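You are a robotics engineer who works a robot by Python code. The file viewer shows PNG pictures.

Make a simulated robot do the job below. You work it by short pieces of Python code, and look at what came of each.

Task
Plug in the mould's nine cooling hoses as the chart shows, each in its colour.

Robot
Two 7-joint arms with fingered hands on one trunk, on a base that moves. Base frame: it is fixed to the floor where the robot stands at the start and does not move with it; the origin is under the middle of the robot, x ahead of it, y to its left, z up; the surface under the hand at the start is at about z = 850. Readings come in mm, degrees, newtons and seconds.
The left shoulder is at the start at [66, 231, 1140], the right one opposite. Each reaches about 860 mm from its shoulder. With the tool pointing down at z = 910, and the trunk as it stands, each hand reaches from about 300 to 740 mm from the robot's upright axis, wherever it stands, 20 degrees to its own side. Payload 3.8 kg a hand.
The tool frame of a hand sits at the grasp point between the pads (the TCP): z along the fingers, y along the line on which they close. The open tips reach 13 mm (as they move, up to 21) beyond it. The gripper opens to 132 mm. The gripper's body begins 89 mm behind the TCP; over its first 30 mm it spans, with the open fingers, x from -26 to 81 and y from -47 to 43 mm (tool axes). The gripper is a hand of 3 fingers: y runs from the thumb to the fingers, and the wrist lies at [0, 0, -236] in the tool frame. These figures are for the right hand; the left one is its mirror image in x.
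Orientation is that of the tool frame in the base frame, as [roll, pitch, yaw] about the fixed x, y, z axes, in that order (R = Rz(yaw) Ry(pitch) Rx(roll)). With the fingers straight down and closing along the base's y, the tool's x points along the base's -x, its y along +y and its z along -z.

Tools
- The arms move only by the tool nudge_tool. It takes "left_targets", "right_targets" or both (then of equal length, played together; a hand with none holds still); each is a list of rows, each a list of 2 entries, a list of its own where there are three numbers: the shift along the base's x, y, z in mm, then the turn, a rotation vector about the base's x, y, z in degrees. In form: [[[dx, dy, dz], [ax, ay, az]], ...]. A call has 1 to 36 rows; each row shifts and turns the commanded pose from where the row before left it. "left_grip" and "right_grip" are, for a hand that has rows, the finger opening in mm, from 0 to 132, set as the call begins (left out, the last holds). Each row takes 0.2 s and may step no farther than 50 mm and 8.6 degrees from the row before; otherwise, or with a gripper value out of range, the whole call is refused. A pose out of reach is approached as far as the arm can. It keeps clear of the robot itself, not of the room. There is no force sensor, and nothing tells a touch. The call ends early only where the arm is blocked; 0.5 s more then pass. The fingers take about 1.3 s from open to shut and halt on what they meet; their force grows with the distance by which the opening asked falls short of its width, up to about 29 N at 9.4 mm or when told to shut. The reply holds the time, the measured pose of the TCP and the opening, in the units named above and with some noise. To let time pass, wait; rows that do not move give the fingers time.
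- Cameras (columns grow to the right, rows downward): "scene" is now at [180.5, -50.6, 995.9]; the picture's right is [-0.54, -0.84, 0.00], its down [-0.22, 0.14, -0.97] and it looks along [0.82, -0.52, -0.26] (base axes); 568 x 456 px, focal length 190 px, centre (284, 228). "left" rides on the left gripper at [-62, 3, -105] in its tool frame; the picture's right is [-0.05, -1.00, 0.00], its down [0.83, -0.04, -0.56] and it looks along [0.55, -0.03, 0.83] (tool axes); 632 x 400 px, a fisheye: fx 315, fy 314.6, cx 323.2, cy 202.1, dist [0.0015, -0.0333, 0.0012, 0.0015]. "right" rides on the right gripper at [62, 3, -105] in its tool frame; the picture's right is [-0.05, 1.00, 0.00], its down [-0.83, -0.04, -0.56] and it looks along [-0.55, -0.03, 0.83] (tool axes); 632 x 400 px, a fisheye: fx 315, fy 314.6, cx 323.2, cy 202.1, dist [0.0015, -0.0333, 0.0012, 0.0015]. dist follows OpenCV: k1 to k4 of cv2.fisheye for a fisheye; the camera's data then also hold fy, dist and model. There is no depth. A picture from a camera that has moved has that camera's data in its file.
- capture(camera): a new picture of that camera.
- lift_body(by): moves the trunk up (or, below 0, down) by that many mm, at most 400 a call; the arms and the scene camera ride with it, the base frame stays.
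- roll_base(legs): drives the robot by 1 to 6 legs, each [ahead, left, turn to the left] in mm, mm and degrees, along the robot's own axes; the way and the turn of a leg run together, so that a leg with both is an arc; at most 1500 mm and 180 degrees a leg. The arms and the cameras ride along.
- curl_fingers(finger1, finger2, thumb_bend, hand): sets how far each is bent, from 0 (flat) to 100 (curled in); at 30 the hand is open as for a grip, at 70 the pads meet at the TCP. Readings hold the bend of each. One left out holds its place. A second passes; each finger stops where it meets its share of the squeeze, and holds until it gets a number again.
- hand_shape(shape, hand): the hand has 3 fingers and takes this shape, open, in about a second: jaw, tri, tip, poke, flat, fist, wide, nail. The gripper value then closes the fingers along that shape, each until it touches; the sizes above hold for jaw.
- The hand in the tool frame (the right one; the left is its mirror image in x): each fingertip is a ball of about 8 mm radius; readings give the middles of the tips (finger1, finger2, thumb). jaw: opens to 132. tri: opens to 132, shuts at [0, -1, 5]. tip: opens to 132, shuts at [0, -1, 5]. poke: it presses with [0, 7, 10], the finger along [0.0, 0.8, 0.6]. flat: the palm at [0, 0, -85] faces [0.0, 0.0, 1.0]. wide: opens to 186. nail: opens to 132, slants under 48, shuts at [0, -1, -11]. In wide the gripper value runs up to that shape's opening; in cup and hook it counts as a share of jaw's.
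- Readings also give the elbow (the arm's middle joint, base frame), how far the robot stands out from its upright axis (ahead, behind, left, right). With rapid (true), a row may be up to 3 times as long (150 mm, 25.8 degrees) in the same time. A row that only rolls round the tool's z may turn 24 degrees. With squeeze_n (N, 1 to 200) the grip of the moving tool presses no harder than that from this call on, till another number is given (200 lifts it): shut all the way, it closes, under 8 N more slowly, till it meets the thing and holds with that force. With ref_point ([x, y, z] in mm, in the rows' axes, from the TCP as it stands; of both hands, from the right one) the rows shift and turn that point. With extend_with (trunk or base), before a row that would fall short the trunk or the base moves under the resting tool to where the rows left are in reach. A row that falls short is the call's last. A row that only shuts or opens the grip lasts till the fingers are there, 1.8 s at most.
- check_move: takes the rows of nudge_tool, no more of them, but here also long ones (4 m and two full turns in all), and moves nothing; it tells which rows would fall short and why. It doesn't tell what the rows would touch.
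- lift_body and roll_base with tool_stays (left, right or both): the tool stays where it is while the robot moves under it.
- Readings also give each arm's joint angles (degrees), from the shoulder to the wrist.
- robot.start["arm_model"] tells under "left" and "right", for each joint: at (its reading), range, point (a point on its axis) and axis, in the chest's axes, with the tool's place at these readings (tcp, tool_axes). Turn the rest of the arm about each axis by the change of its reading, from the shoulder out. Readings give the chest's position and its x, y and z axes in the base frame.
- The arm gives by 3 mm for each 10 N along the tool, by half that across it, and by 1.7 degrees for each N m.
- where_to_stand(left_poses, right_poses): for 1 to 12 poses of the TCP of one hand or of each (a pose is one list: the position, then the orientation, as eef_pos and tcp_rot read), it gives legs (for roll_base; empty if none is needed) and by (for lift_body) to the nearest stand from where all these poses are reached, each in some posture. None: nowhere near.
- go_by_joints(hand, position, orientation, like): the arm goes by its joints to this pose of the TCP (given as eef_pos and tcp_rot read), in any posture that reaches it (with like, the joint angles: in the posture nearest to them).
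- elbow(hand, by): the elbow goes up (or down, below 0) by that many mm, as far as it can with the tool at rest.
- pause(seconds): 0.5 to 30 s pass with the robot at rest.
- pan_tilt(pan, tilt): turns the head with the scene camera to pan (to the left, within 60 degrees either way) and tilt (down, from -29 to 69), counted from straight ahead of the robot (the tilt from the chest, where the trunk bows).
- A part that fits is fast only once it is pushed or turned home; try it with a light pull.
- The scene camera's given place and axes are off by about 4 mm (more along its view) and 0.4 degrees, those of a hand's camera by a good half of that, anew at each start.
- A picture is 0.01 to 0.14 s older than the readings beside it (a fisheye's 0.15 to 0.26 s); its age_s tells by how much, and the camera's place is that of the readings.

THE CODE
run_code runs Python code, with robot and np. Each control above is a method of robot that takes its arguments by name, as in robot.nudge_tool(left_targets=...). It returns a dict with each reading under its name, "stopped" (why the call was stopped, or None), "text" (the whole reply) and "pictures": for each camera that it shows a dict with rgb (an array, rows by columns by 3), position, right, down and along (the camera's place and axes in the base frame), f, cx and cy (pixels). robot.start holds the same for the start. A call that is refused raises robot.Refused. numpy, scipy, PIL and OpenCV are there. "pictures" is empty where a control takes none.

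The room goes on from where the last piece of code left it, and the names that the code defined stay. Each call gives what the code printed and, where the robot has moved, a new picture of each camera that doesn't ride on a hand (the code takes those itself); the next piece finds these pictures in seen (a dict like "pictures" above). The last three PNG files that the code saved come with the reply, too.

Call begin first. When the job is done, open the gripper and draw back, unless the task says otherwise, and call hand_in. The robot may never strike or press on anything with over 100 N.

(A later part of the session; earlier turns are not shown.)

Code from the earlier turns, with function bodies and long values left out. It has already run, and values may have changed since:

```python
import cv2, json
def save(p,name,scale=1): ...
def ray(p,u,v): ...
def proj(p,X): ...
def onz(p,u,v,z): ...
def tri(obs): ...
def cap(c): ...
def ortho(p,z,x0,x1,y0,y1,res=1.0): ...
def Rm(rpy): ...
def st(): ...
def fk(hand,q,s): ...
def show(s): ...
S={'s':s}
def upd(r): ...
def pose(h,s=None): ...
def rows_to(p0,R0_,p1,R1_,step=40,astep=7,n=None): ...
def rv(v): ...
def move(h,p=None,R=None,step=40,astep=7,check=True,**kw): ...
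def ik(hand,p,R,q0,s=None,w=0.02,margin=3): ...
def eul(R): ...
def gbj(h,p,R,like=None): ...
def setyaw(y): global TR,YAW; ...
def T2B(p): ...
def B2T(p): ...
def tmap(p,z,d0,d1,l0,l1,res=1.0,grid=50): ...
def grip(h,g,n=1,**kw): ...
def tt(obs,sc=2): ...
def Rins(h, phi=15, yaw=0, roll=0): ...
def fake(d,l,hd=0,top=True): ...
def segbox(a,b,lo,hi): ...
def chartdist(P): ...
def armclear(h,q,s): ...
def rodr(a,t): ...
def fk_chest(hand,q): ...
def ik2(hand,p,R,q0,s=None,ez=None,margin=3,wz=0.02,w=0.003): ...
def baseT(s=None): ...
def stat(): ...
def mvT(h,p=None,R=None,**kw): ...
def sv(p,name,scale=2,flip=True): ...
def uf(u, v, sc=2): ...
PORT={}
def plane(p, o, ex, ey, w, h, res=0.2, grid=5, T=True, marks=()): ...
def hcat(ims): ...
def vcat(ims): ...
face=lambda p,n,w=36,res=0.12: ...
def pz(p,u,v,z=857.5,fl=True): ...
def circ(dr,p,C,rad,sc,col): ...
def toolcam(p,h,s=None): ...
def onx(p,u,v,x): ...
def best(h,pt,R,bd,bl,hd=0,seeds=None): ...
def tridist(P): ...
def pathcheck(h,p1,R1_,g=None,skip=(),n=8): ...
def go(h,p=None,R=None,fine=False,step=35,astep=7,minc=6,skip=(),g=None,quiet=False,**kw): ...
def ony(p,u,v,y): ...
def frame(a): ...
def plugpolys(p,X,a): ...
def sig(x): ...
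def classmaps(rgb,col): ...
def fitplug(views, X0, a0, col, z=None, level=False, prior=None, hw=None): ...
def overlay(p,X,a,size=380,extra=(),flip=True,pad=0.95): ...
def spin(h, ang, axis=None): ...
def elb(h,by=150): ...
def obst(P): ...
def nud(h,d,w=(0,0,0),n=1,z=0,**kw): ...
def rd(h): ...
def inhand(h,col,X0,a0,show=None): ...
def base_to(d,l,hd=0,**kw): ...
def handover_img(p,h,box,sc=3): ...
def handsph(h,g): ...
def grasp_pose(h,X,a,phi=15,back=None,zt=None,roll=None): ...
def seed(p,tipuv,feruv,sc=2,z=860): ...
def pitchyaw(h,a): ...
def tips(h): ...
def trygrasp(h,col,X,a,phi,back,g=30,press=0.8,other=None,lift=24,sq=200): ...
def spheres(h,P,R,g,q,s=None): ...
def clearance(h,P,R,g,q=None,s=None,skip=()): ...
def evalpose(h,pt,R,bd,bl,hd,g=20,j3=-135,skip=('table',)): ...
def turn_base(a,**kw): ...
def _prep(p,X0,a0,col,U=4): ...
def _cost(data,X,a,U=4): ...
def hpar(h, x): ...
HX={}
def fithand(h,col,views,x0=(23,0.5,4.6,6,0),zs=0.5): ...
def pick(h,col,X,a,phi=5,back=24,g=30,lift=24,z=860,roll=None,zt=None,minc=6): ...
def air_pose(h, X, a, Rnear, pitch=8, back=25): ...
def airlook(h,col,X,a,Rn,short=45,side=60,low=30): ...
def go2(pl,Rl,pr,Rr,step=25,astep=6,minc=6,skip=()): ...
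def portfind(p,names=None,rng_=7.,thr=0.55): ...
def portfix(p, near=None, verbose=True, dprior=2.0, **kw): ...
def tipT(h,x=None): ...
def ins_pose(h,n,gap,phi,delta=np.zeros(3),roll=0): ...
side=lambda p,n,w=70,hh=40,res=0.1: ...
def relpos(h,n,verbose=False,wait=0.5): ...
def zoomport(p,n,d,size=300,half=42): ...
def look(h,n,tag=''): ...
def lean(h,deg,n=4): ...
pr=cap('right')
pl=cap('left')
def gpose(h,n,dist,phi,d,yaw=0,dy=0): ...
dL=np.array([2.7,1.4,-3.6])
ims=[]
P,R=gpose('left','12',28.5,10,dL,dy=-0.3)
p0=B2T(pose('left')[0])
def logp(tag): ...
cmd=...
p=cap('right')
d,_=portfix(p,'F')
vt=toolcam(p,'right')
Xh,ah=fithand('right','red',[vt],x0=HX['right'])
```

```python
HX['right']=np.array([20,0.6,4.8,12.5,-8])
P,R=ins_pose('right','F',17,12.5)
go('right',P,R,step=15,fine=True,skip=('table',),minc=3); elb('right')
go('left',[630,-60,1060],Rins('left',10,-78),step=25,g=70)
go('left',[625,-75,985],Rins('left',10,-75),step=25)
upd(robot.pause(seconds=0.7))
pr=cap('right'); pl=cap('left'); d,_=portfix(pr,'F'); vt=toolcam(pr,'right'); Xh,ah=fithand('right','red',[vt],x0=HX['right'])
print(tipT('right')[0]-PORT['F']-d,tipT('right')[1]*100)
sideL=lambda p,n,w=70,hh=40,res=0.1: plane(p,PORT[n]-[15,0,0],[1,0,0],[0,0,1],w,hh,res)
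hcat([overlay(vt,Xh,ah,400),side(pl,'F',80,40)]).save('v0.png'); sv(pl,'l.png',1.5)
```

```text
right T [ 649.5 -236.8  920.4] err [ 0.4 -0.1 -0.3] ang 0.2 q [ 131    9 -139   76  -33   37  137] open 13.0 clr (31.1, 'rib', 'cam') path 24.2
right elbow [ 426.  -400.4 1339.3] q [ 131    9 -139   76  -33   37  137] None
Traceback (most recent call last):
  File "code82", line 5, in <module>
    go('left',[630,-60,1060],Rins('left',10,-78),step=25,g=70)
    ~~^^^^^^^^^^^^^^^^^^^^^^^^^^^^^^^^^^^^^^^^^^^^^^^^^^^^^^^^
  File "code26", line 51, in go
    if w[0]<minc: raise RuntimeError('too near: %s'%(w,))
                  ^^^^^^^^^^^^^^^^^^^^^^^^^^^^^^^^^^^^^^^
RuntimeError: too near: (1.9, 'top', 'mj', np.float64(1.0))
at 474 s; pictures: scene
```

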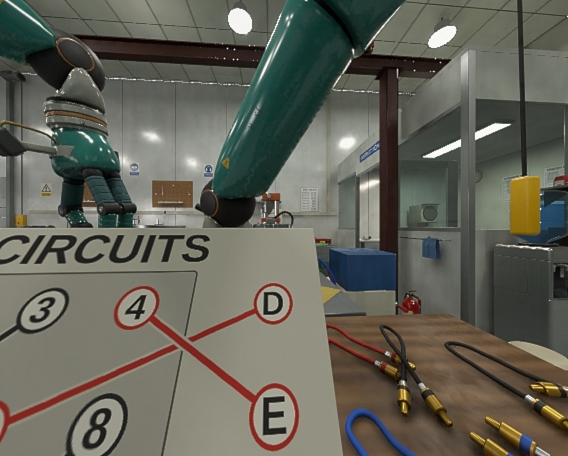

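```python
go('left',[615,-60,1060],Rins('left',10,-75),step=25)
go('left',[615,-75,985],Rins('left',10,-72),step=25)
upd(robot.pause(seconds=0.7)); rd('right')
pr=cap('right'); pl=cap('left'); d,_=portfix(pr,'F'); vt=toolcam(pr,'right'); Xh,ah=fithand('right','red',[vt],x0=HX['right'])
print(tipT('right')[0]-PORT['F']-d,tipT('right')[1]*100)
hcat([overlay(vt,Xh,ah,400),side(pl,'F',80,40)]).save('v0.png'); sv(pl,'l.png',1.5)
```

```text
left T [ 613.5  -59.9 1059.5] err [-1.5  0.1 -0.5] ang 0.6 q [ 121   70 -111   96  -57   67   52] open 30.7 clr (26.3, 'top', 'mj') path 23.5
left T [613.  -76.3 985.7] err [-2.  -1.3  0.7] ang 0.3 q [ 116   66 -115   99  -61   57   59] open 30.7 clr (36.2, 'mould', 'mj') path 26.1
right [ 649.6 -236.9  920.4] [-179.9, 12.4, 167.4] open 13.0 [[11.4, 11.9, 4.9], [-12.7, 10.9, 5.7], [-0.3, -15.0, 2.2]]
delta [-0.7 -0.8 -0.4] {'E': (0.95, 0.3), '7': (0.82, 1.0), 'F': (0.89, 0.1), '11': (0.84, 1.0)}
right in hand: back 19.7 y 0.9 z 4.9 pitch 17.7 yaw -7.0 f -8.3
[-16.2   1.5  -3.1] [99.6  1.7 -9.2]
at 478 s; pictures: scene, v0.png, l.png
```

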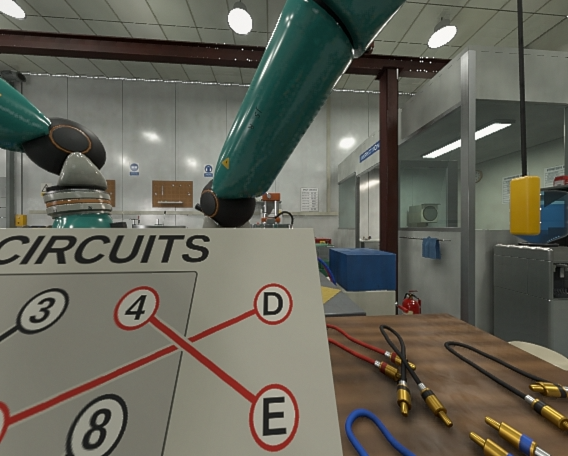

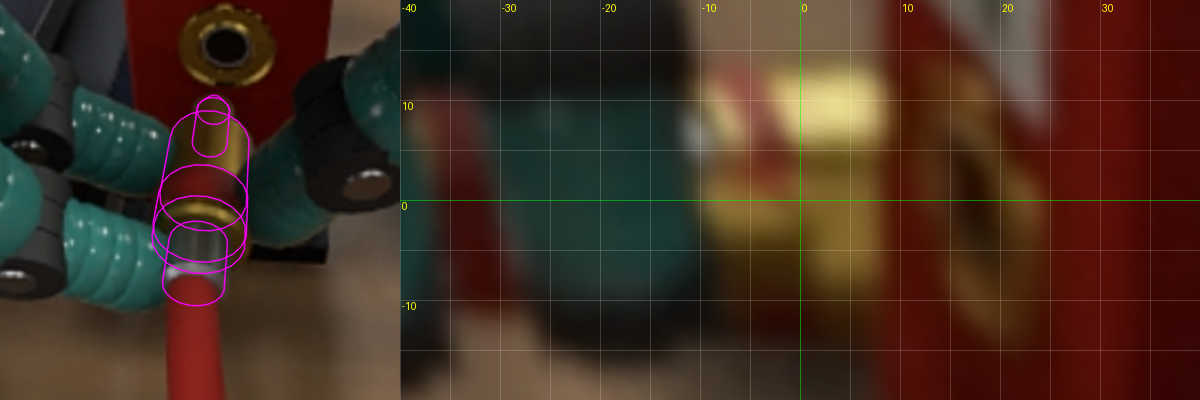

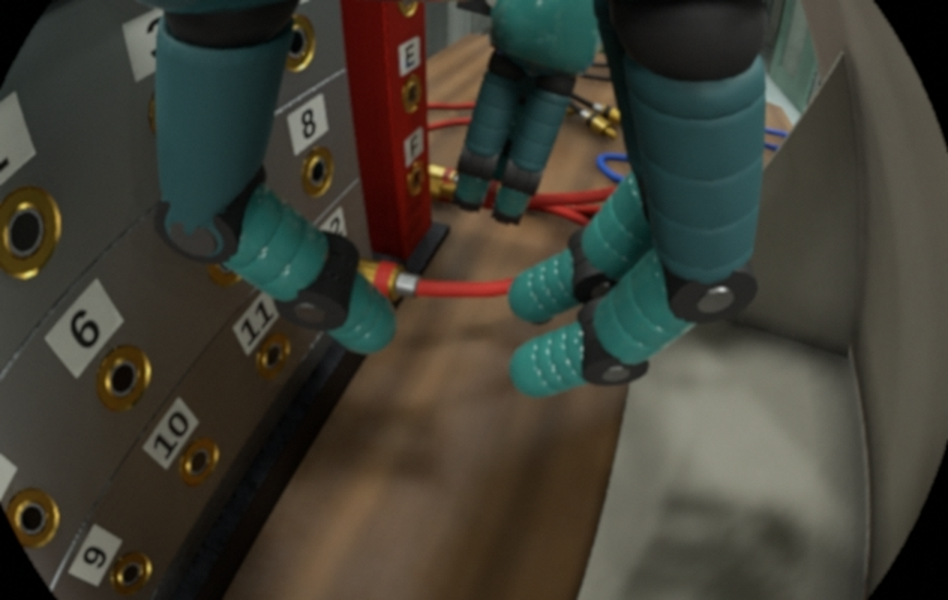

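```python
def align(h,n,col,gap,refit=True,tol=0.8,it=3,dz=0):
    for i in range(it):
        upd(robot.pause(seconds=0.5)); p=cap(h); d,o=portfix(p,n,verbose=False)
        if refit and gap>=14: fithand(h,col,[toolcam(p,h)],x0=HX[h])
        t,a=tipT(h); e=t-(PORT[n]+d)-[-gap,0,dz]; print(' gap',gap,'err',e,'axis',a*100,'d',d,len(o))
        if np.abs(e[1:]).max()<tol and abs(e[0])<2.5: break
        nud(h,-e,n=max(1,int(np.linalg.norm(e)/4)))
    return p,d
P,R=ins_pose('right','F',17,16.5,d)
go('right',P,R,step=10,skip=('table',),minc=3)
p,d=align('right','F','red',17)
ims=[overlay(toolcam(p,'right'),*hpar('right',HX['right']),300)]
p,d=align('right','F','red',4); ims.append(zoomport(p,'F',d))
p0=B2T(pose('right')[0]); t0_=tipT('right')[0]-PORT['F']-d; cmd=0
def logp(h):
    s=S['s']; P_,R_=pose(h); m=B2T(P_)-p0; print('cmd %.1f'%cmd,'moved',m,'lag %.1f depth %.1f'%(cmd-m[0],t0_[0]+m[0]),'lean %.1f'%np.degrees(np.arcsin(B2T(R_[:,2])[0])),'open',s[h+'_opening'])
for i in range(6):
    nud('right',[1.7,0,0],z=1); cmd+=1.7; logp('right')
e,p,d=relpos('right','F'); ims.append(zoomport(p,'F',d)); print(e)
hcat(ims).save('v0.png')
```

```text
right T [ 648.4 -236.   921.4] err [0.1 1.9 0.4] ang 0.3 q [ 134    7 -142   80  -34   30  142] open 12.8 clr (23.1, 'rib', 'cam') path 22.2
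right in hand: back 18.8 y -0.3 z 5.2 pitch 17.9 yaw -6.5 f -7.2
 gap 17 err [-1.1  1.1  0.5] axis [100.    1.2  -2.8] d [-0.3 -0.8 -1.3] 6
right in hand: back 21.7 y 0.8 z 4.7 pitch 17.5 yaw -6.5 f -7.4
 gap 17 err [ 0.3 -0.9 -0.5] axis [100.    1.2  -2.1] d [ 0.3  0.1 -0.4] 4
right in hand: back 20.5 y 0.1 z 5.1 pitch 16.9 yaw -6.1 f -7.8
 gap 17 err [ 1.8 -0.2  0.8] axis [100.    1.9  -1.2] d [-0.2 -1.5 -0.1] 5
 gap 4 err [-12.2  -1.1   0.3] axis [100.    1.9  -1.2] d [-0.7 -0.3 -0.8] 6
 gap 4 err [-1.  -0.5 -0.2] axis [100.    1.9  -1.2] d [-0.5 -0.2 -0.2] 4
cmd 1.7 moved [ 2.1  0.  -0.7] lag -0.4 depth -2.9 lean 16.1 open 12.8
cmd 3.4 moved [ 2.9  2.2 -0.4] lag 0.5 depth -2.1 lean 16.1 open 12.8
cmd 5.1 moved [ 4.9  0.7 -1. ] lag 0.2 depth -0.1 lean 16.1 open 12.8
cmd 6.8 moved [ 6.2 -0.2 -1.2] lag 0.6 depth 1.2 lean 16.1 open 12.9
cmd 8.5 moved [ 7.   0.7 -2.2] lag 1.5 depth 2.0 lean 16.1 open 12.8
cmd 10.2 moved [ 9.2  1.  -0.6] lag 1.0 depth 4.3 lean 16.2 open 12.8
[ 3.5  0.4 -0.3]
at 493 s; pictures: scene, v0.png
```

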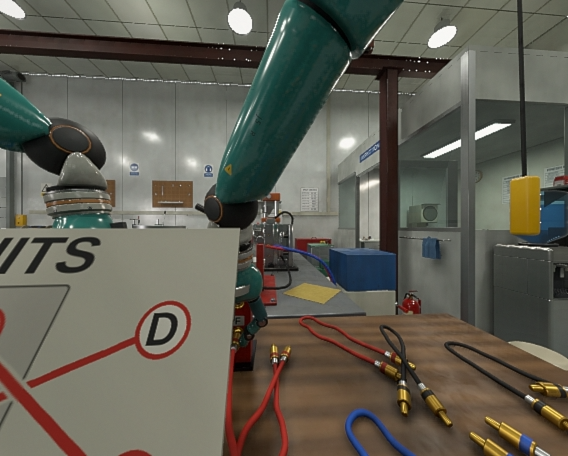

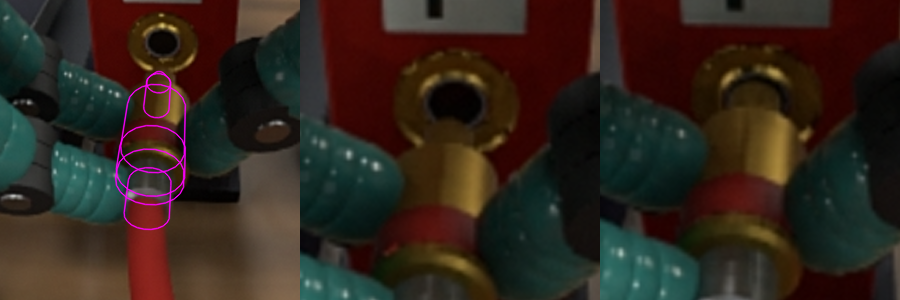

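```python
ims=[]
for i in range(10):
    nud('right',[1.5,0,0],z=1); cmd+=1.5; logp('right')
    if i%3==0 or i==9: e,p,d=relpos('right','F'); ims.append(zoomport(p,'F',d))
    if cmd-(B2T(pose('right')[0])-p0)[0]>7.5 or S['s']['right_opening']<8: break
e,p,d=relpos('right','F'); ims.append(zoomport(p,'F',d)); print(e); rd('right')
hcat(ims[-4:]).save('v0.png')
```

```text
cmd 11.7 moved [10.3  0.8 -0.2] lag 1.4 depth 5.3 lean 16.4 open 12.8
cmd 13.2 moved [11.8  0.5 -0.1] lag 1.4 depth 6.8 lean 16.4 open 12.9
cmd 14.7 moved [13.2  0.7  0. ] lag 1.5 depth 8.2 lean 16.4 open 12.9
cmd 16.2 moved [15.3 -0.6  0.6] lag 0.9 depth 10.3 lean 16.4 open 12.9
cmd 17.7 moved [14.6  0.7  0.2] lag 3.1 depth 9.6 lean 16.4 open 12.9
cmd 19.2 moved [15.2  0.6 -0.2] lag 4.0 depth 10.2 lean 16.4 open 12.9
cmd 20.7 moved [16.3  1.  -0.6] lag 4.4 depth 11.3 lean 16.4 open 13.0
cmd 22.2 moved [15.5  0.7 -0.5] lag 6.7 depth 10.6 lean 16.2 open 13.0
cmd 23.7 moved [16.   0.6 -0.5] lag 7.7 depth 11.0 lean 16.2 open 13.0
[10.4 -0.1 -0.2]
right [ 675.6 -237.1  920.3] [179.9, 16.3, 166.5] open 13.0 [[11.8, 12.4, 5.3], [-12.0, 11.8, 3.1], [0.1, -14.1, 2.1]]
at 500 s; pictures: scene, v0.png
```

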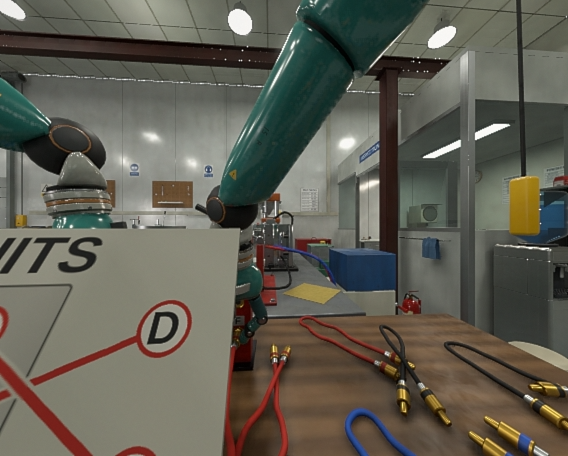

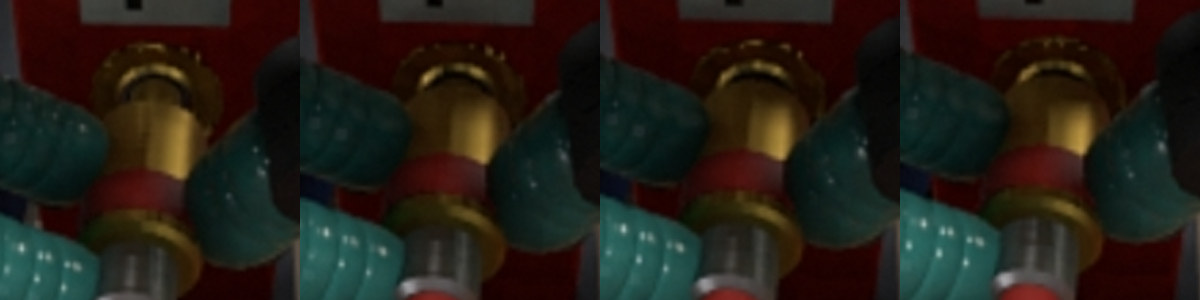

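```python
for stp in [-3,-3,-1.5,-1.5,-1.2,-1.2,-1.2]:
    nud('right',[stp,0,0],z=1); cmd+=stp; logp('right')
    if t0_[0]+(B2T(pose('right')[0])-p0)[0]<8: break
e,p,d=relpos('right','F'); print(e); zoomport(p,'F',d).save('v0.png')
```

```text
cmd 20.7 moved [16.   0.7 -0.6] lag 4.7 depth 11.0 lean 16.2 open 13.0
cmd 17.7 moved [15.7  0.8 -0.6] lag 2.0 depth 10.8 lean 16.4 open 13.0
cmd 16.2 moved [15.6  0.5 -0.5] lag 0.6 depth 10.6 lean 16.5 open 12.9
cmd 14.7 moved [15.4  0.7 -0.3] lag -0.7 depth 10.5 lean 16.5 open 13.0
cmd 13.5 moved [15.2  0.7 -0.1] lag -1.7 depth 10.2 lean 16.5 open 13.0
cmd 12.3 moved [14.2  0.5  0. ] lag -1.9 depth 9.2 lean 16.5 open 13.0
cmd 11.1 moved [12.4  0.8 -0.8] lag -1.3 depth 7.4 lean 16.6 open 13.0
[ 7.5  0.4 -0.6]
at 504 s; pictures: scene, v0.png
```

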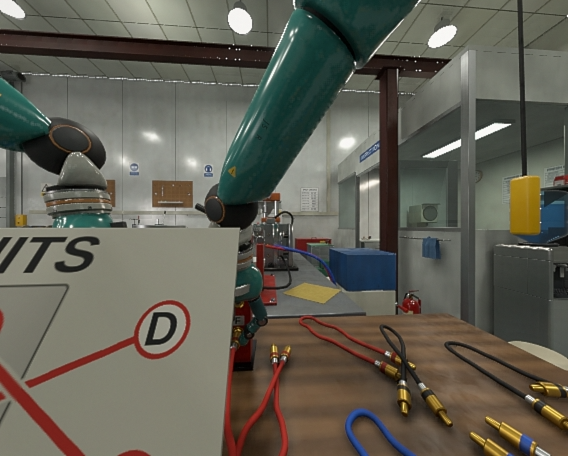

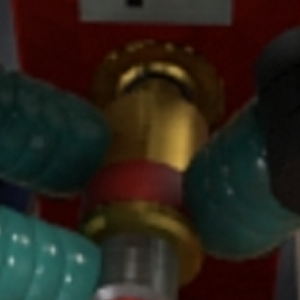

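```python
ims=[]
for stp in [3,3]:
    nud('right',[stp,0,0],z=1); cmd+=stp; logp('right')
e,p,d=relpos('right','F'); ims.append(zoomport(p,'F',d))
nud('right',[-1.5,0,0]); cmd-=1.5
grip('right',24,n=2)
P,R=gpose('right','F',31,10,d,dy=0)
go('right',P,R,step=5,fine=True,minc=0,skip=('table',)); look('right','F','open')
grip('right',0,n=3); g_,p,d=look('right','F','gripped')
p0=B2T(pose('right')[0]); cmd=0; t0_=np.array([10.5,0,0])
for i in range(4):
    nud('right',[1.5,0,0],z=1); cmd+=1.5; logp('right')
look('right','F')
hcat(ims).save('v0.png')
```

```text
cmd 14.1 moved [12.6  0.7 -0.7] lag 1.5 depth 7.6 lean 16.5 open 12.9
cmd 17.1 moved [15.1  0.3 -0.4] lag 2.0 depth 10.1 lean 16.4 open 13.1
right T [ 672.  -234.3  919.4] err [ 0.4  1.1 -1.8] ang 0.4 q [ 124    9 -134   65  -37   47  143] open 24.4 clr (6.9, 'red', 'box') path 6.9
open grasp pt - port [-29.6   1.1  -1.2] lean 10.1 open 24.4 [[12.1, 20.4, 5.6], [-12.2, 19.6, 5.5], [0.1, -21.3, 4.2]]
gripped grasp pt - port [-29.4   1.1  -1.3] lean 10.1 open 11.9 [[12.3, 6.5, 4.4], [-12.7, 9.5, 5.7], [0.0, -18.1, 2.4]]
cmd 1.5 moved [ 0.1 -0.1  0.1] lag 1.4 depth 10.6 lean 10.0 open 11.9
cmd 3.0 moved [0.3 0.  0.1] lag 2.7 depth 10.8 lean 10.0 open 11.8
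cmd 4.5 moved [ 0.   0.2 -0.1] lag 4.5 depth 10.5 lean 9.8 open 11.8
cmd 6.0 moved [ 0.5  0.2 -0.3] lag 5.5 depth 11.0 lean 9.7 open 11.9
 grasp pt - port [-29.1   1.8  -1.8] lean 9.7 open 11.8 [[12.3, 6.5, 4.4], [-12.7, 9.5, 5.7], [-0.7, -17.6, 2.9]]
at 517 s; pictures: scene, v0.png
```

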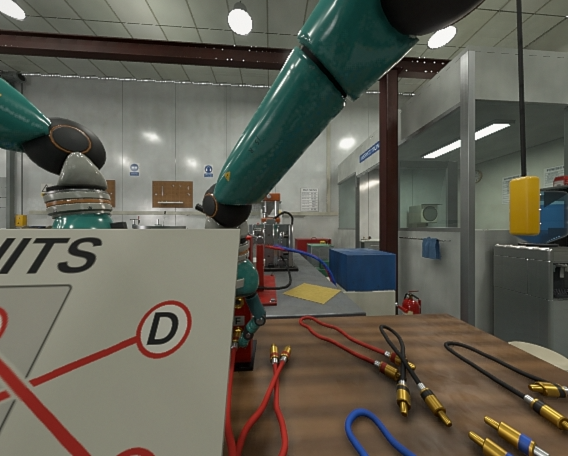

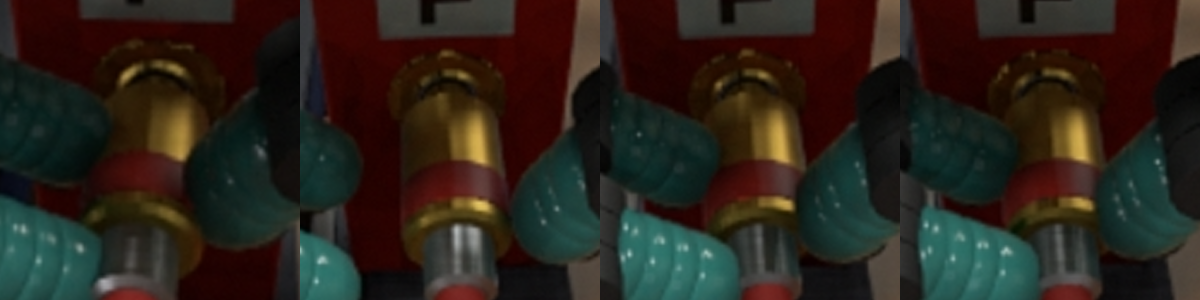

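```python
def bandgap(p,n,d,col='red'):
    # where the coloured band's front edge lies along the top of the plug, as a gap at the shoulder
    s=np.arange(4,45,0.1); c=PORT[n]+d
    v=B2T(np.array(p['position']))-c; v[0]=0; v/=np.linalg.norm(v); sd=np.cross([1,0,0],v)
    P=c-s[:,None,None]*np.array([1,0,0])+8*v+np.arange(-3,3.1,1)[None,:,None]*sd
    uv=proj(p,T2B(P)).astype(np.float32); f=cv2.remap(p['rgb'],uv[...,0],uv[...,1],cv2.INTER_CUBIC).astype(float).mean(1)+2
    m={'red':(f[:,0]-f[:,1])/f[:,0],'blue':(f[:,2]-f[:,1])/(f[:,2]+f[:,1]),'black':(f[:,2]-f[:,0])/(f[:,2]+f[:,0])}[col]
    k=np.r_[-np.ones(35),np.ones(70),-np.ones(35)]; cc=np.convolve(m-m.mean(),k,'same'); i=np.argmax(cc[70:-70])+70
    return s[i]-21
nud('right',[-5.5,0,0],n=2); grip('right',24,n=2)
def gauge(N,mv,dist):
    P,R=gpose('right','F',dist,10,d,dy=0)
    go('right',P,R,step=5,fine=True,minc=-2,skip=('table',),quiet=True)
    e,p1,d1=relpos('right','F'); g0=bandgap(p1,'F',d1)
    grip('right',0,n=6,squeeze_n=N); o=S['s']['right_opening']
    nud('right',[mv,0,0],n=5,z=1); grip('right',22,n=2)
    e,p2,d2=relpos('right','F'); g1=bandgap(p2,'F',d2); print('pinch',N,'move',mv,'opening',o,'gap %.1f -> %.1f'%(g0,g1)); ims.append(zoomport(p2,'F',d2,240)); return g1-g0
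ims=[]
for N in [1.5,3,5,8,12]:
    if gauge(N,-4,25)>1.5: break
hcat(ims).save('v0.png')
```

```text
pinch 1.5 move -4 opening 13.2 gap 6.8 -> 7.0
pinch 3 move -4 opening 11.7 gap 6.9 -> 7.4
pinch 5 move -4 opening 11.7 gap 7.2 -> 7.2
pinch 8 move -4 opening 11.0 gap 7.4 -> 7.7
pinch 12 move -4 opening 13.0 gap 7.6 -> 7.9
at 565 s; pictures: scene, v0.png
```

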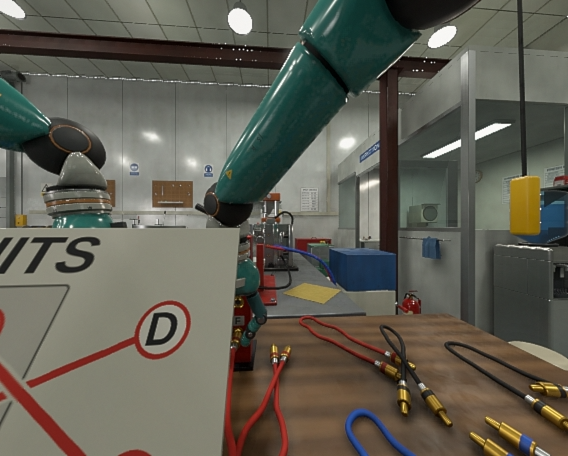

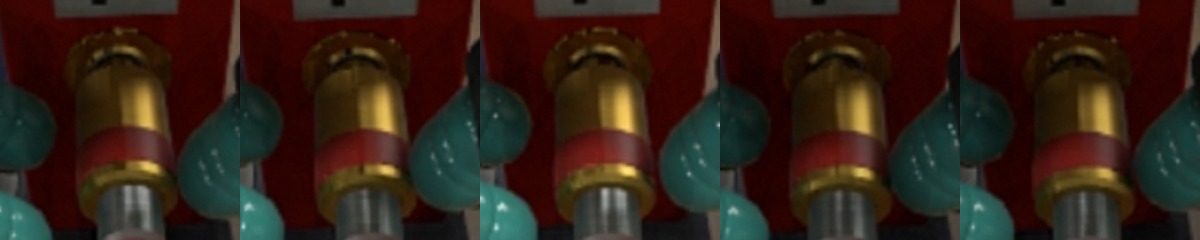

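```python
def gauge(N,mv,dist):
    P,R=gpose('right','F',dist,10,d,dy=0)
    go('right',P,R,step=5,fine=True,minc=-5,skip=('table',),quiet=True)
    grip('right',0,n=6,squeeze_n=N); o=S['s']['right_opening']
    e,p1,d1=relpos('right','F'); g0=bandgap(p1,'F',d1); a0=B2T(pose('right')[0])
    nud('right',[mv,0,0],n=6,z=1)
    e,p2,d2=relpos('right','F'); g1=bandgap(p2,'F',d2); print('pinch',N,'move',mv,'went',B2T(pose('right')[0])-a0,'opening',o,'gap %.1f -> %.1f'%(g0,g1)); ims.append(zoomport(p2,'F',d2,240))
    grip('right',22,n=2); return g1-g0
ims=[]
for N in [2,4,7,11]:
    if gauge(N,-7,25)>2: break
hcat(ims).save('v0.png')
```

```text
pinch 2 move -7 went [-7.   0.4  0.4] opening 12.6 gap 8.0 -> 8.2
pinch 4 move -7 went [-5.  -0.1  1.8] opening 12.4 gap 7.8 -> 8.2
pinch 7 move -7 went [-5.   0.2 -0.3] opening 12.3 gap 8.1 -> 9.9
pinch 11 move -7 went [-4.7 -0.8  0.3] opening 12.7 gap 9.6 -> 10.8
at 604 s; pictures: scene, v0.png
```

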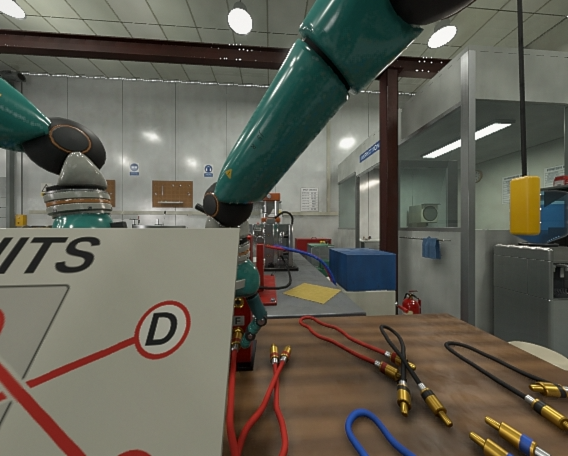

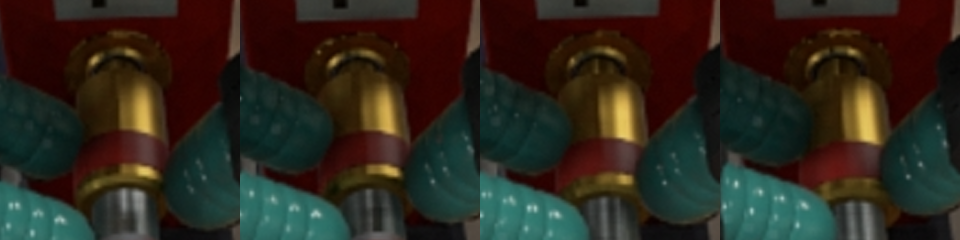

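```python
ims=[]
P,R=gpose('right','F',31,11,d,dy=0)
go('right',P,R,step=5,fine=True,minc=-5,skip=('table',),quiet=True)
grip('right',0,n=5,squeeze_n=200); g_,p,d=look('right','F','gripped'); print('gap',bandgap(p,'F',d))
p0=B2T(pose('right')[0]); cmd=0; t0_=np.array([7.5,0,0])
for i in range(10):
    nud('right',[1.7,0,0],z=1); cmd+=1.7; logp('right')
    if cmd-(B2T(pose('right')[0])-p0)[0]>8.5: break
g_,p,d=look('right','F'); print('gap',bandgap(p,'F',d))
lag=cmd-(B2T(pose('right')[0])-p0)[0]
nud('right',[-(lag-1),0,0],n=2); grip('right',26,n=2); g_,p,d=look('right','F'); print('gap',bandgap(p,'F',d))
hcat(ims).save('v0.png')
```

```text
gripped grasp pt - port [-31.4   1.5   0.3] lean 10.9 open 12.1 [[11.9, 6.9, 3.9], [-12.1, 8.9, 4.7], [0.0, -18.5, 3.6]]
gap 9.799999999999905
cmd 1.7 moved [0.2 0.1 0. ] lag 1.5 depth 7.7 lean 10.9 open 12.1
cmd 3.4 moved [ 0.7 -1.1 -0.5] lag 2.7 depth 8.2 lean 10.7 open 12.1
cmd 5.1 moved [ 1.  -0.9 -0.3] lag 4.1 depth 8.5 lean 10.5 open 12.1
cmd 6.8 moved [ 1.  -0.8 -0.4] lag 5.8 depth 8.5 lean 10.5 open 12.1
cmd 8.5 moved [1.4 1.1 0.7] lag 7.1 depth 8.9 lean 10.4 open 12.1
cmd 10.2 moved [1.6 1.  0.6] lag 8.6 depth 9.1 lean 10.3 open 12.1
 grasp pt - port [-30.    2.6   1.7] lean 10.3 open 12.1 [[11.4, 5.2, 4.2], [-12.1, 8.9, 4.7], [0.0, -18.5, 3.6]]
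gap 8.499999999999908
 grasp pt - port [-30.2   0.3   0.7] lean 10.9 open 26.0 [[11.0, 20.4, 4.9], [-12.4, 21.3, 5.5], [0.3, -23.5, 4.7]]
gap 8.19999999999991
at 615 s; pictures: scene, v0.png
```

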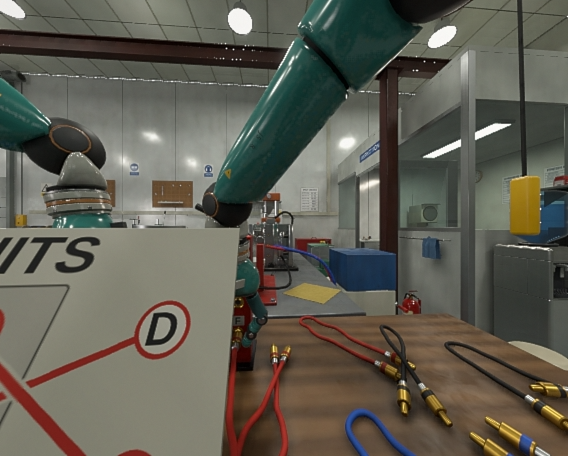

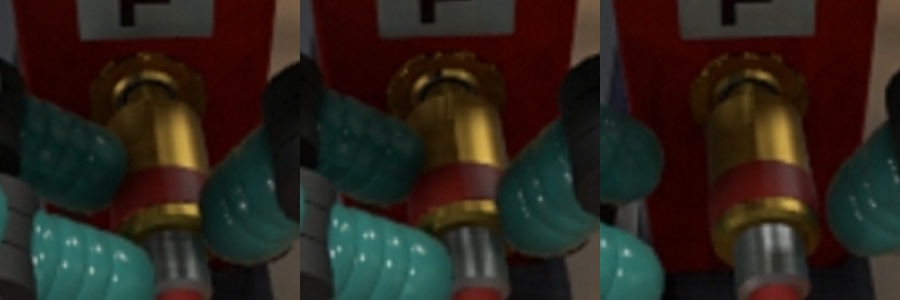

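```python
ims=[]
P,R=gpose('right','F',30,11,d,dy=-2.5,yaw=4)
go('right',P,R,step=5,fine=True,minc=-5,skip=('table',),quiet=True)
grip('right',0,n=5,squeeze_n=200); g_,p,d=look('right','F','gripped'); print('gap',bandgap(p,'F',d))
p0=B2T(pose('right')[0]); cmd=0
nud('right',[4,0,0],z=1); cmd=4
def swing(h,n,d,w,k=1):
    ref=T2B(PORT[n]+d+[2,0,0])-pose(h)[0]
    return nud(h,[0,0,0],w,n=k,z=1,ref_point=list(map(float,ref)))
def lg(h,tag):
    P_,R_=pose(h); m=B2T(P_)-p0; ax=B2T(R_[:,0])*(-1 if h=='right' else 1)
    print(tag,'moved',m,'yaw %.1f lean %.1f'%(np.degrees(np.arctan2(ax[1],ax[0])),np.degrees(np.arcsin(B2T(R_[:,2])[0]))),'open',S['s'][h+'_opening'],np.array(S['s'][h+'_fingertips'])[:,1])
lg('right','pre')
for i in range(6):
    swing('right','F',d,[0,0,-1.7]); lg('right','yaw')
    if i in(2,5): g_,p,d_=look('right','F'); print('gap',bandgap(p,'F',d_))
hcat(ims).save('v0.png')
```

```text
gripped grasp pt - port [-29.7  -0.1   0.5] lean 11.5 open 12.9 [[11.6, 10.2, 4.4], [-11.4, 11.0, 3.4], [0.1, -14.3, 3.0]]
gap 7.799999999999912
pre moved [ 1.  -2.2  0.2] yaw 4.4 lean 11.0 open 12.9 [ 10.2  11.  -14.3]
yaw moved [ 1.2 -1.7  0.5] yaw 2.9 lean 11.1 open 12.9 [  9.9  11.  -14.3]
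yaw moved [ 0.6 -0.1 -0.4] yaw 0.9 lean 11.2 open 12.9 [  9.9  11.  -14.3]
yaw moved [0.2 0.2 0.6] yaw -0.6 lean 10.8 open 12.9 [  9.9  11.  -14.3]
 grasp pt - port [-29.2   0.9   0.2] lean 10.7 open 12.9 [[12.3, 9.9, 4.2], [-11.4, 11.0, 3.4], [0.1, -14.3, 3.0]]
gap 6.7999999999999154
yaw moved [1.  0.9 0.8] yaw -2.2 lean 11.1 open 12.9 [  8.8  11.  -14.3]
yaw moved [0.8 2.3 0.8] yaw -4.1 lean 10.9 open 12.9 [  8.8  11.  -14.3]
yaw moved [1.  2.8 0.6] yaw -5.4 lean 11.2 open 12.9 [  8.8  11.  -14.3]
 grasp pt - port [-29.2   3.4   0.2] lean 11.3 open 12.9 [[11.8, 8.8, 3.4], [-11.4, 11.0, 3.4], [0.1, -14.3, 3.0]]
gap 6.999999999999915
at 626 s; pictures: scene, v0.png
```

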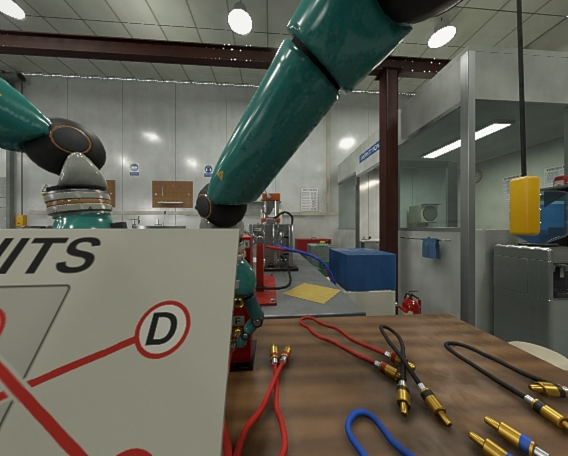

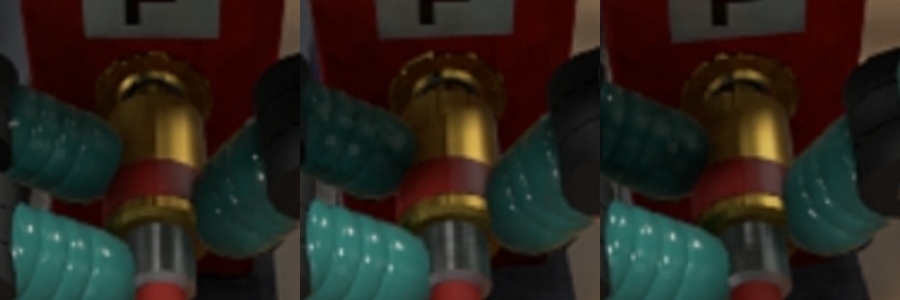

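```python
ims=[]
swing('right','F',d,[0,0,4.5],3); nud('right',[-2.5,0,0]); grip('right',22,n=2)
P,R=gpose('right','F',28,15,d,dy=-1.5,yaw=3)
go('right',P+[0,0,-1],R,step=5,fine=True,minc=-5,skip=('table',),quiet=True)
grip('right',0,n=5); g_,p,d=look('right','F','gripped'); print('gap',bandgap(p,'F',d))
p0=B2T(pose('right')[0])
swing('right','F',d,[0,0,-4],2); nud('right',[4,0,0],z=1); lg('right','pre')
for i in range(6):
    swing('right','F',d,[0,1.3,0]); lg('right','pitch')
    if i in(1,3,5): g_,p,d_=look('right','F'); print('gap',bandgap(p,'F',d_))
hcat(ims).save('v0.png')
```

```text
gripped grasp pt - port [-28.4  -2.1  -1.9] lean 14.9 open 12.0 [[11.9, 12.1, 4.5], [-12.8, 13.9, 5.4], [0.3, -13.0, 4.4]]
gap 5.39999999999992
pre moved [ 0.4  1.1 -1.1] yaw -0.8 lean 14.7 open 12.1 [ 12.1  13.9 -13. ]
pitch moved [ 0.6  1.  -0.5] yaw -0.9 lean 13.5 open 12.1 [ 12.1  13.9 -13. ]
pitch moved [0.5 0.5 0. ] yaw -0.9 lean 12.3 open 12.1 [ 12.1  13.9 -13. ]
 grasp pt - port [-27.5  -1.   -2.8] lean 12.3 open 12.1 [[11.9, 12.1, 4.5], [-12.8, 13.9, 5.4], [0.4, -13.0, 1.8]]
gap 4.699999999999925
pitch moved [0.6 1.4 0.4] yaw -0.8 lean 11.1 open 12.1 [ 12.1  13.9 -13. ]
pitch moved [0.7 1.3 0.7] yaw -0.7 lean 9.9 open 12.1 [ 12.1  13.9 -13. ]
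 grasp pt - port [-27.2   0.1  -0.5] lean 10.0 open 12.1 [[11.9, 12.1, 4.5], [-12.8, 13.9, 5.4], [0.4, -13.0, 1.8]]
gap 3.499999999999929
pitch moved [-0.   0.4  0.6] yaw -0.8 lean 8.4 open 12.1 [ 12.1  13.9 -13. ]
pitch moved [0.1 0.4 0.9] yaw -0.7 lean 7.3 open 12.0 [ 11.3  13.9 -13. ]
 grasp pt - port [-28.5  -1.8  -0. ] lean 7.3 open 12.0 [[11.9, 11.3, 4.9], [-12.8, 13.9, 5.4], [0.4, -13.0, 1.8]]
gap 2.699999999999932
at 639 s; pictures: scene, v0.png
```

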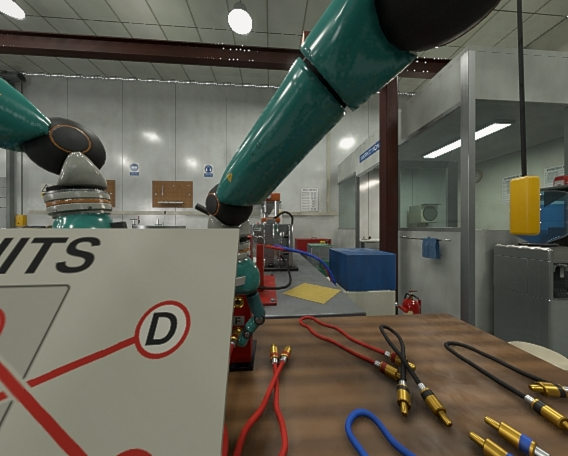

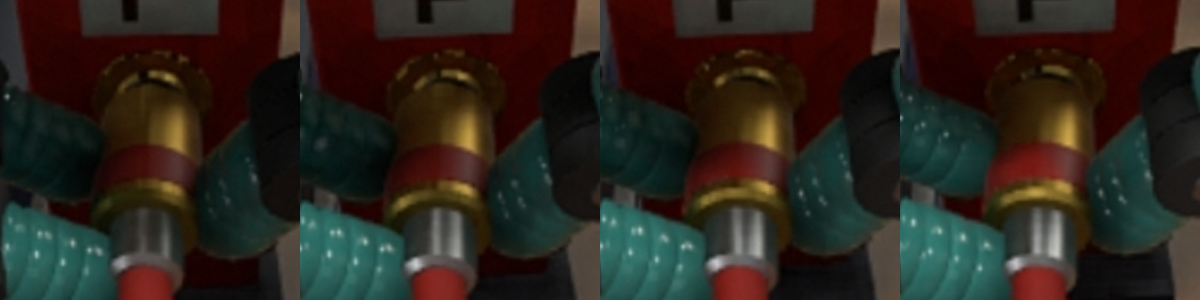

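```python
swing('right','F',d,[0,-4,0],3); nud('right',[-2.5,0,0]); grip('right',28,n=2)
nud('right',[-25,0,15],n=4)
go('right',[650,-228,1010],Rins('right',22,0),step=20,g=0,minc=3)
grip('right',0,n=4); rd('right')
e,p,d=relpos('right','E',True)
go('right',[670,-232,1010],Rins('right',22,0),step=8,fine=True,minc=0)
p0=B2T(pose('right')[0]); cmd=0
for i in range(12):
    nud('right',[1.7,0,0],z=1); cmd+=1.7; m=B2T(pose('right')[0])-p0
    print('cmd %.1f lag %.1f'%(cmd,cmd-m[0]),'ball front',tips('right')[:,0].max()+8)
    if cmd-m[0]>3.5: break
p=cap('right'); portfix(p,'E')
nud('right',[-20,0,0],n=3)
```

```text
right T [ 649.  -227.1 1008.4] err [-1.   0.9 -1.6] ang 0.5 q [ 143   12 -137   83  -42   37  156] open 0.1 clr (30.8, 'chart', 'cam') path 30.4
right [ 649.1 -226.8 1008.9] [-179.8, 21.8, 159.9] open 0.1 [[11.8, 0.1, 3.5], [-11.7, 0.9, 2.8], [0.3, 0.1, 0.8]]
delta [ 0.6 -0.1  0.3] {'D': (0.94, 0.0), '3': (0.86, 0.4), '6': (0.6, 0.4), '7': (0.83, 0.1), '11': (0.59, 0.3)}
right T [ 668.8 -230.9 1009.9] err [-1.2  1.1 -0.1] ang 0.1 q [ 141   12 -137   79  -42   39  154] open 0.1 clr (12.2, 'red', 'tip') path 11.0
cmd 1.7 lag -1.6 ball front 692.0288450661659
cmd 3.4 lag -2.4 ball front 694.473301575104
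cmd 5.1 lag -1.3 ball front 695.1184969921064
cmd 6.8 lag -2.3 ball front 697.797885480909
cmd 8.5 lag -0.6 ball front 697.7859389399616
cmd 10.2 lag -1.3 ball front 700.1851650260444
cmd 11.9 lag -1.4 ball front 702.034112564703
cmd 13.6 lag -0.1 ball front 702.4569119097171
cmd 15.3 lag 1.2 ball front 702.7754612103561
cmd 17.0 lag 2.7 ball front 703.3472322270592
cmd 18.7 lag 3.4 ball front 704.2689831592533
cmd 20.4 lag 5.1 ball front 704.3041673240937
delta [ 0.1 -0.3 -0.7] {'D': (0.89, 0.4), '3': (0.85, 0.4), '4': (0.85, 0.3), '7': (0.85, 0.6), '8': (0.84, 0.7)}
at 656 s; pictures: scene
```

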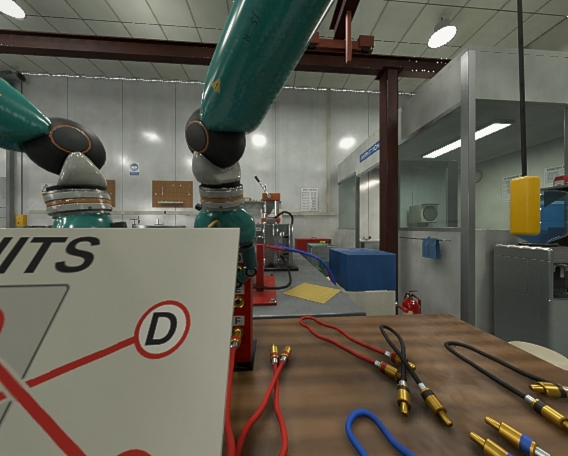

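```python
t=tips('right'); i=t[:,0].argmax(); print(t)
P=B2T(pose('right')[0])+(np.array([684,-236,984])-t[i])
go('right',P,Rins('right',22,0),step=8,fine=True,minc=0)
p0=B2T(pose('right')[0]); cmd=0
for i in range(12):
    nud('right',[1.7,0,0],z=1); cmd+=1.7; m=B2T(pose('right')[0])-p0; t=tips('right')
    print('cmd %.1f lag %.1f'%(cmd,cmd-m[0]),'ball',t[t[:,0].argmax()]+[8,0,0])
    if cmd-m[0]>3.5: break
nud('right',[-30,0,10],n=3)
go('left',[620,20,1100],Rins('left',10,-50),step=25)
go('right',[650,-300,1000],Rins('right',10,40),step=20,g=40)
go('right',[672,-335,950],Rins('right',5,85),step=20,g=60,minc=3)
upd(robot.pause(seconds=0.7)); pr=cap('right'); sv(pr,'r.png',1.5)
hcat([side(pr,'F',70,40,0.11),side(pr,'12',70,40,0.11)]).save('v0.png')
```

```text
[[ 662.  -230.6 1003.9]
 [ 683.6 -230.2 1013.8]
 [ 671.7 -230.6 1010.7]]
right T [ 671.6 -236.3  982.3] err [-0.4  0.2  0.5] ang 0.0 q [ 138   10 -139   79  -43   35  155] open 0.1 clr (9.4, 'red', 'tip') path 9.0
cmd 1.7 lag -1.2 ball [ 694.4 -236.   984.2]
cmd 3.4 lag -1.1 ball [ 696.1 -235.   983.1]
cmd 5.1 lag 0.8 ball [ 695.9 -235.1  984.2]
cmd 6.8 lag -0.6 ball [ 698.9 -235.5  985.3]
cmd 8.5 lag 0.4 ball [ 699.6 -237.1  984.9]
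cmd 10.2 lag -1.5 ball [ 703.2 -234.5  984.2]
cmd 11.9 lag -0.3 ball [ 703.8 -235.1  985.2]
cmd 13.6 lag 1.1 ball [ 704.  -236.3  985.6]
cmd 15.3 lag 2.9 ball [ 703.9 -236.   985. ]
cmd 17.0 lag 4.6 ball [ 703.9 -236.   985. ]
left T [ 623.9   18.9 1102.3] err [ 3.9 -1.1  2.3] ang 0.2 q [ 128   77 -117   91  -56   72   67] open 30.7 clr (32.6, 'top', 'dj') path 29.0
right T [ 652.2 -299.3 1001.8] err [2.2 0.7 1.8] ang 0.4 q [ 128   33 -122   84  -48   50  104] open 39.6 clr (43.1, 'red', 'box') path 26.2
right T [ 671.1 -334.4  950.1] err [-0.9  0.6  0.1] ang 0.5 q [ 114   33 -114   72  -54   61   53] open 59.2 clr (48.3, 'red', 'box') path 40.6
at 671 s; pictures: scene, r.png, v0.png
```

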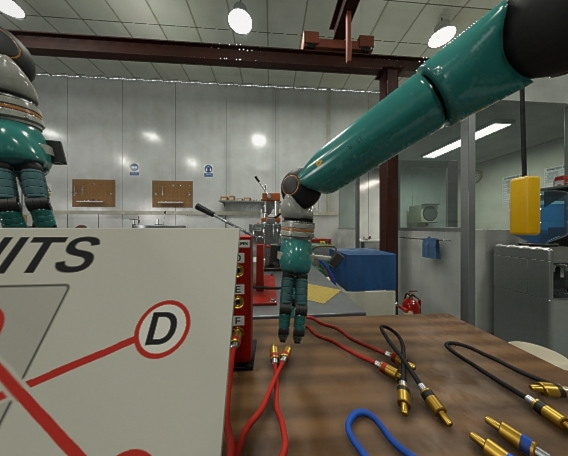

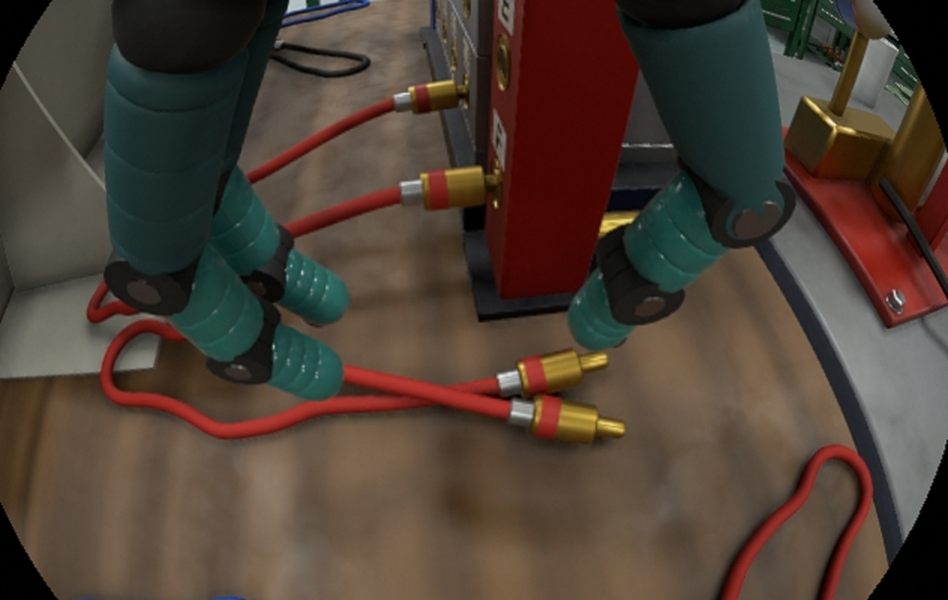

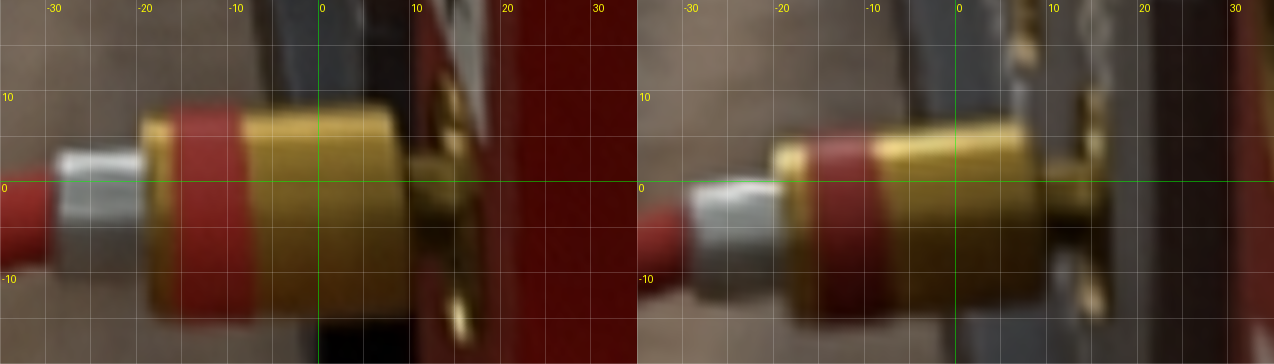

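```python
ims=[]
go('right',[650,-290,1000],Rins('right',10,40),step=20,g=28)
go('right',[650,-238,960],Rins('right',13,3),step=20)
P,R=gpose('right','F',29,13,np.zeros(3),dy=-1.5,yaw=3)
go('right',P+[0,0,25],R,step=10,minc=-5,quiet=True)
go('right',P+[0,0,-1],R,step=8,fine=True,minc=-5,skip=('table',))
grip('right',0,n=5); g_,p,d=look('right','F','gripped'); print('gap',bandgap(p,'F',d))
swing('right','F',d,[0,1.5,-3.5],2)
p0=B2T(pose('right')[0]); cmd=0; t0_=np.array([10.,0,0])
for i in range(12):
    nud('right',[1.5,0,0],z=1); cmd+=1.5; logp('right')
    if S['s']['stopped'] or cmd-(B2T(pose('right')[0])-p0)[0]>10.3: break
g_,p,d_=look('right','F'); print('gap',bandgap(p,'F',d_)); logp('right')
lag=cmd-(B2T(pose('right')[0])-p0)[0]
if not S['s']['stopped']: nud('right',[-(lag-3),0,0],n=2); cmd-=lag-3
g_,p,d_=look('right','F'); print('gap',bandgap(p,'F',d_))
hcat(ims).save('v0.png')
```

```text
right T [ 647.5 -289.5  997.5] err [-2.5  0.5 -2.5] ang 0.3 q [ 128   32 -122   83  -48   49  106] open 28.2 clr (40.5, 'red', 'box') path 36.8
right T [ 651.1 -241.7  959.9] err [ 1.1 -3.7 -0.1] ang 0.2 q [ 133   14 -133   77  -42   43  147] open 28.2 clr (31.3, 'red', 'tip') path 32.4
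right T [ 672.4 -237.1  920.1] err [ 0.5 -0.   0.6] ang 0.3 q [ 126   11 -133   70  -43   42  145] open 28.2 clr (10.0, 'red', 'tip') path 9.4
gripped grasp pt - port [-30.1  -1.5   1.1] lean 13.1 open 12.2 [[13.0, 12.0, 4.9], [-12.5, 12.6, 5.3], [0.3, -14.1, 3.7]]
gap 6.899999999999913
cmd 1.5 moved [ 0.   0.  -0.1] lag 1.5 depth 10.0 lean 11.7 open 12.2
cmd 3.0 moved [ 0.1 -0.1  0. ] lag 2.9 depth 10.1 lean 11.6 open 12.2
cmd 4.5 moved [ 0.3  0.2 -0.2] lag 4.2 depth 10.3 lean 11.3 open 12.2
cmd 6.0 moved [0.7 0.4 1.1] lag 5.3 depth 10.7 lean 11.3 open 12.2
cmd 7.5 moved [1.  0.5 1. ] lag 6.5 depth 11.0 lean 11.2 open 12.2
cmd 9.0 moved [2.2 1.2 0. ] lag 6.8 depth 12.2 lean 11.1 open 12.2
cmd 10.5 moved [2.8 0.8 0. ] lag 7.7 depth 12.8 lean 11.1 open 12.2
cmd 12.0 moved [2.8 0.3 1.2] lag 9.2 depth 12.8 lean 11.0 open 12.2
cmd 13.5 moved [3.1 0.3 1.1] lag 10.4 depth 13.1 lean 10.9 open 12.2
 grasp pt - port [-26.4   0.8   0.9] lean 10.9 open 12.2 [[12.0, 10.7, 4.0], [-12.5, 12.6, 5.3], [0.3, -14.1, 3.7]]
gap 5.099999999999923
cmd 13.5 moved [3.1 0.3 1.1] lag 10.4 depth 13.1 lean 10.9 open 12.2
 grasp pt - port [-26.7   0.    1.5] lean 11.5 open 12.2 [[12.0, 10.7, 4.0], [-12.5, 12.6, 5.3], [0.3, -14.1, 3.7]]
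gap 4.399999999999924
at 689 s; pictures: scene, v0.png
```

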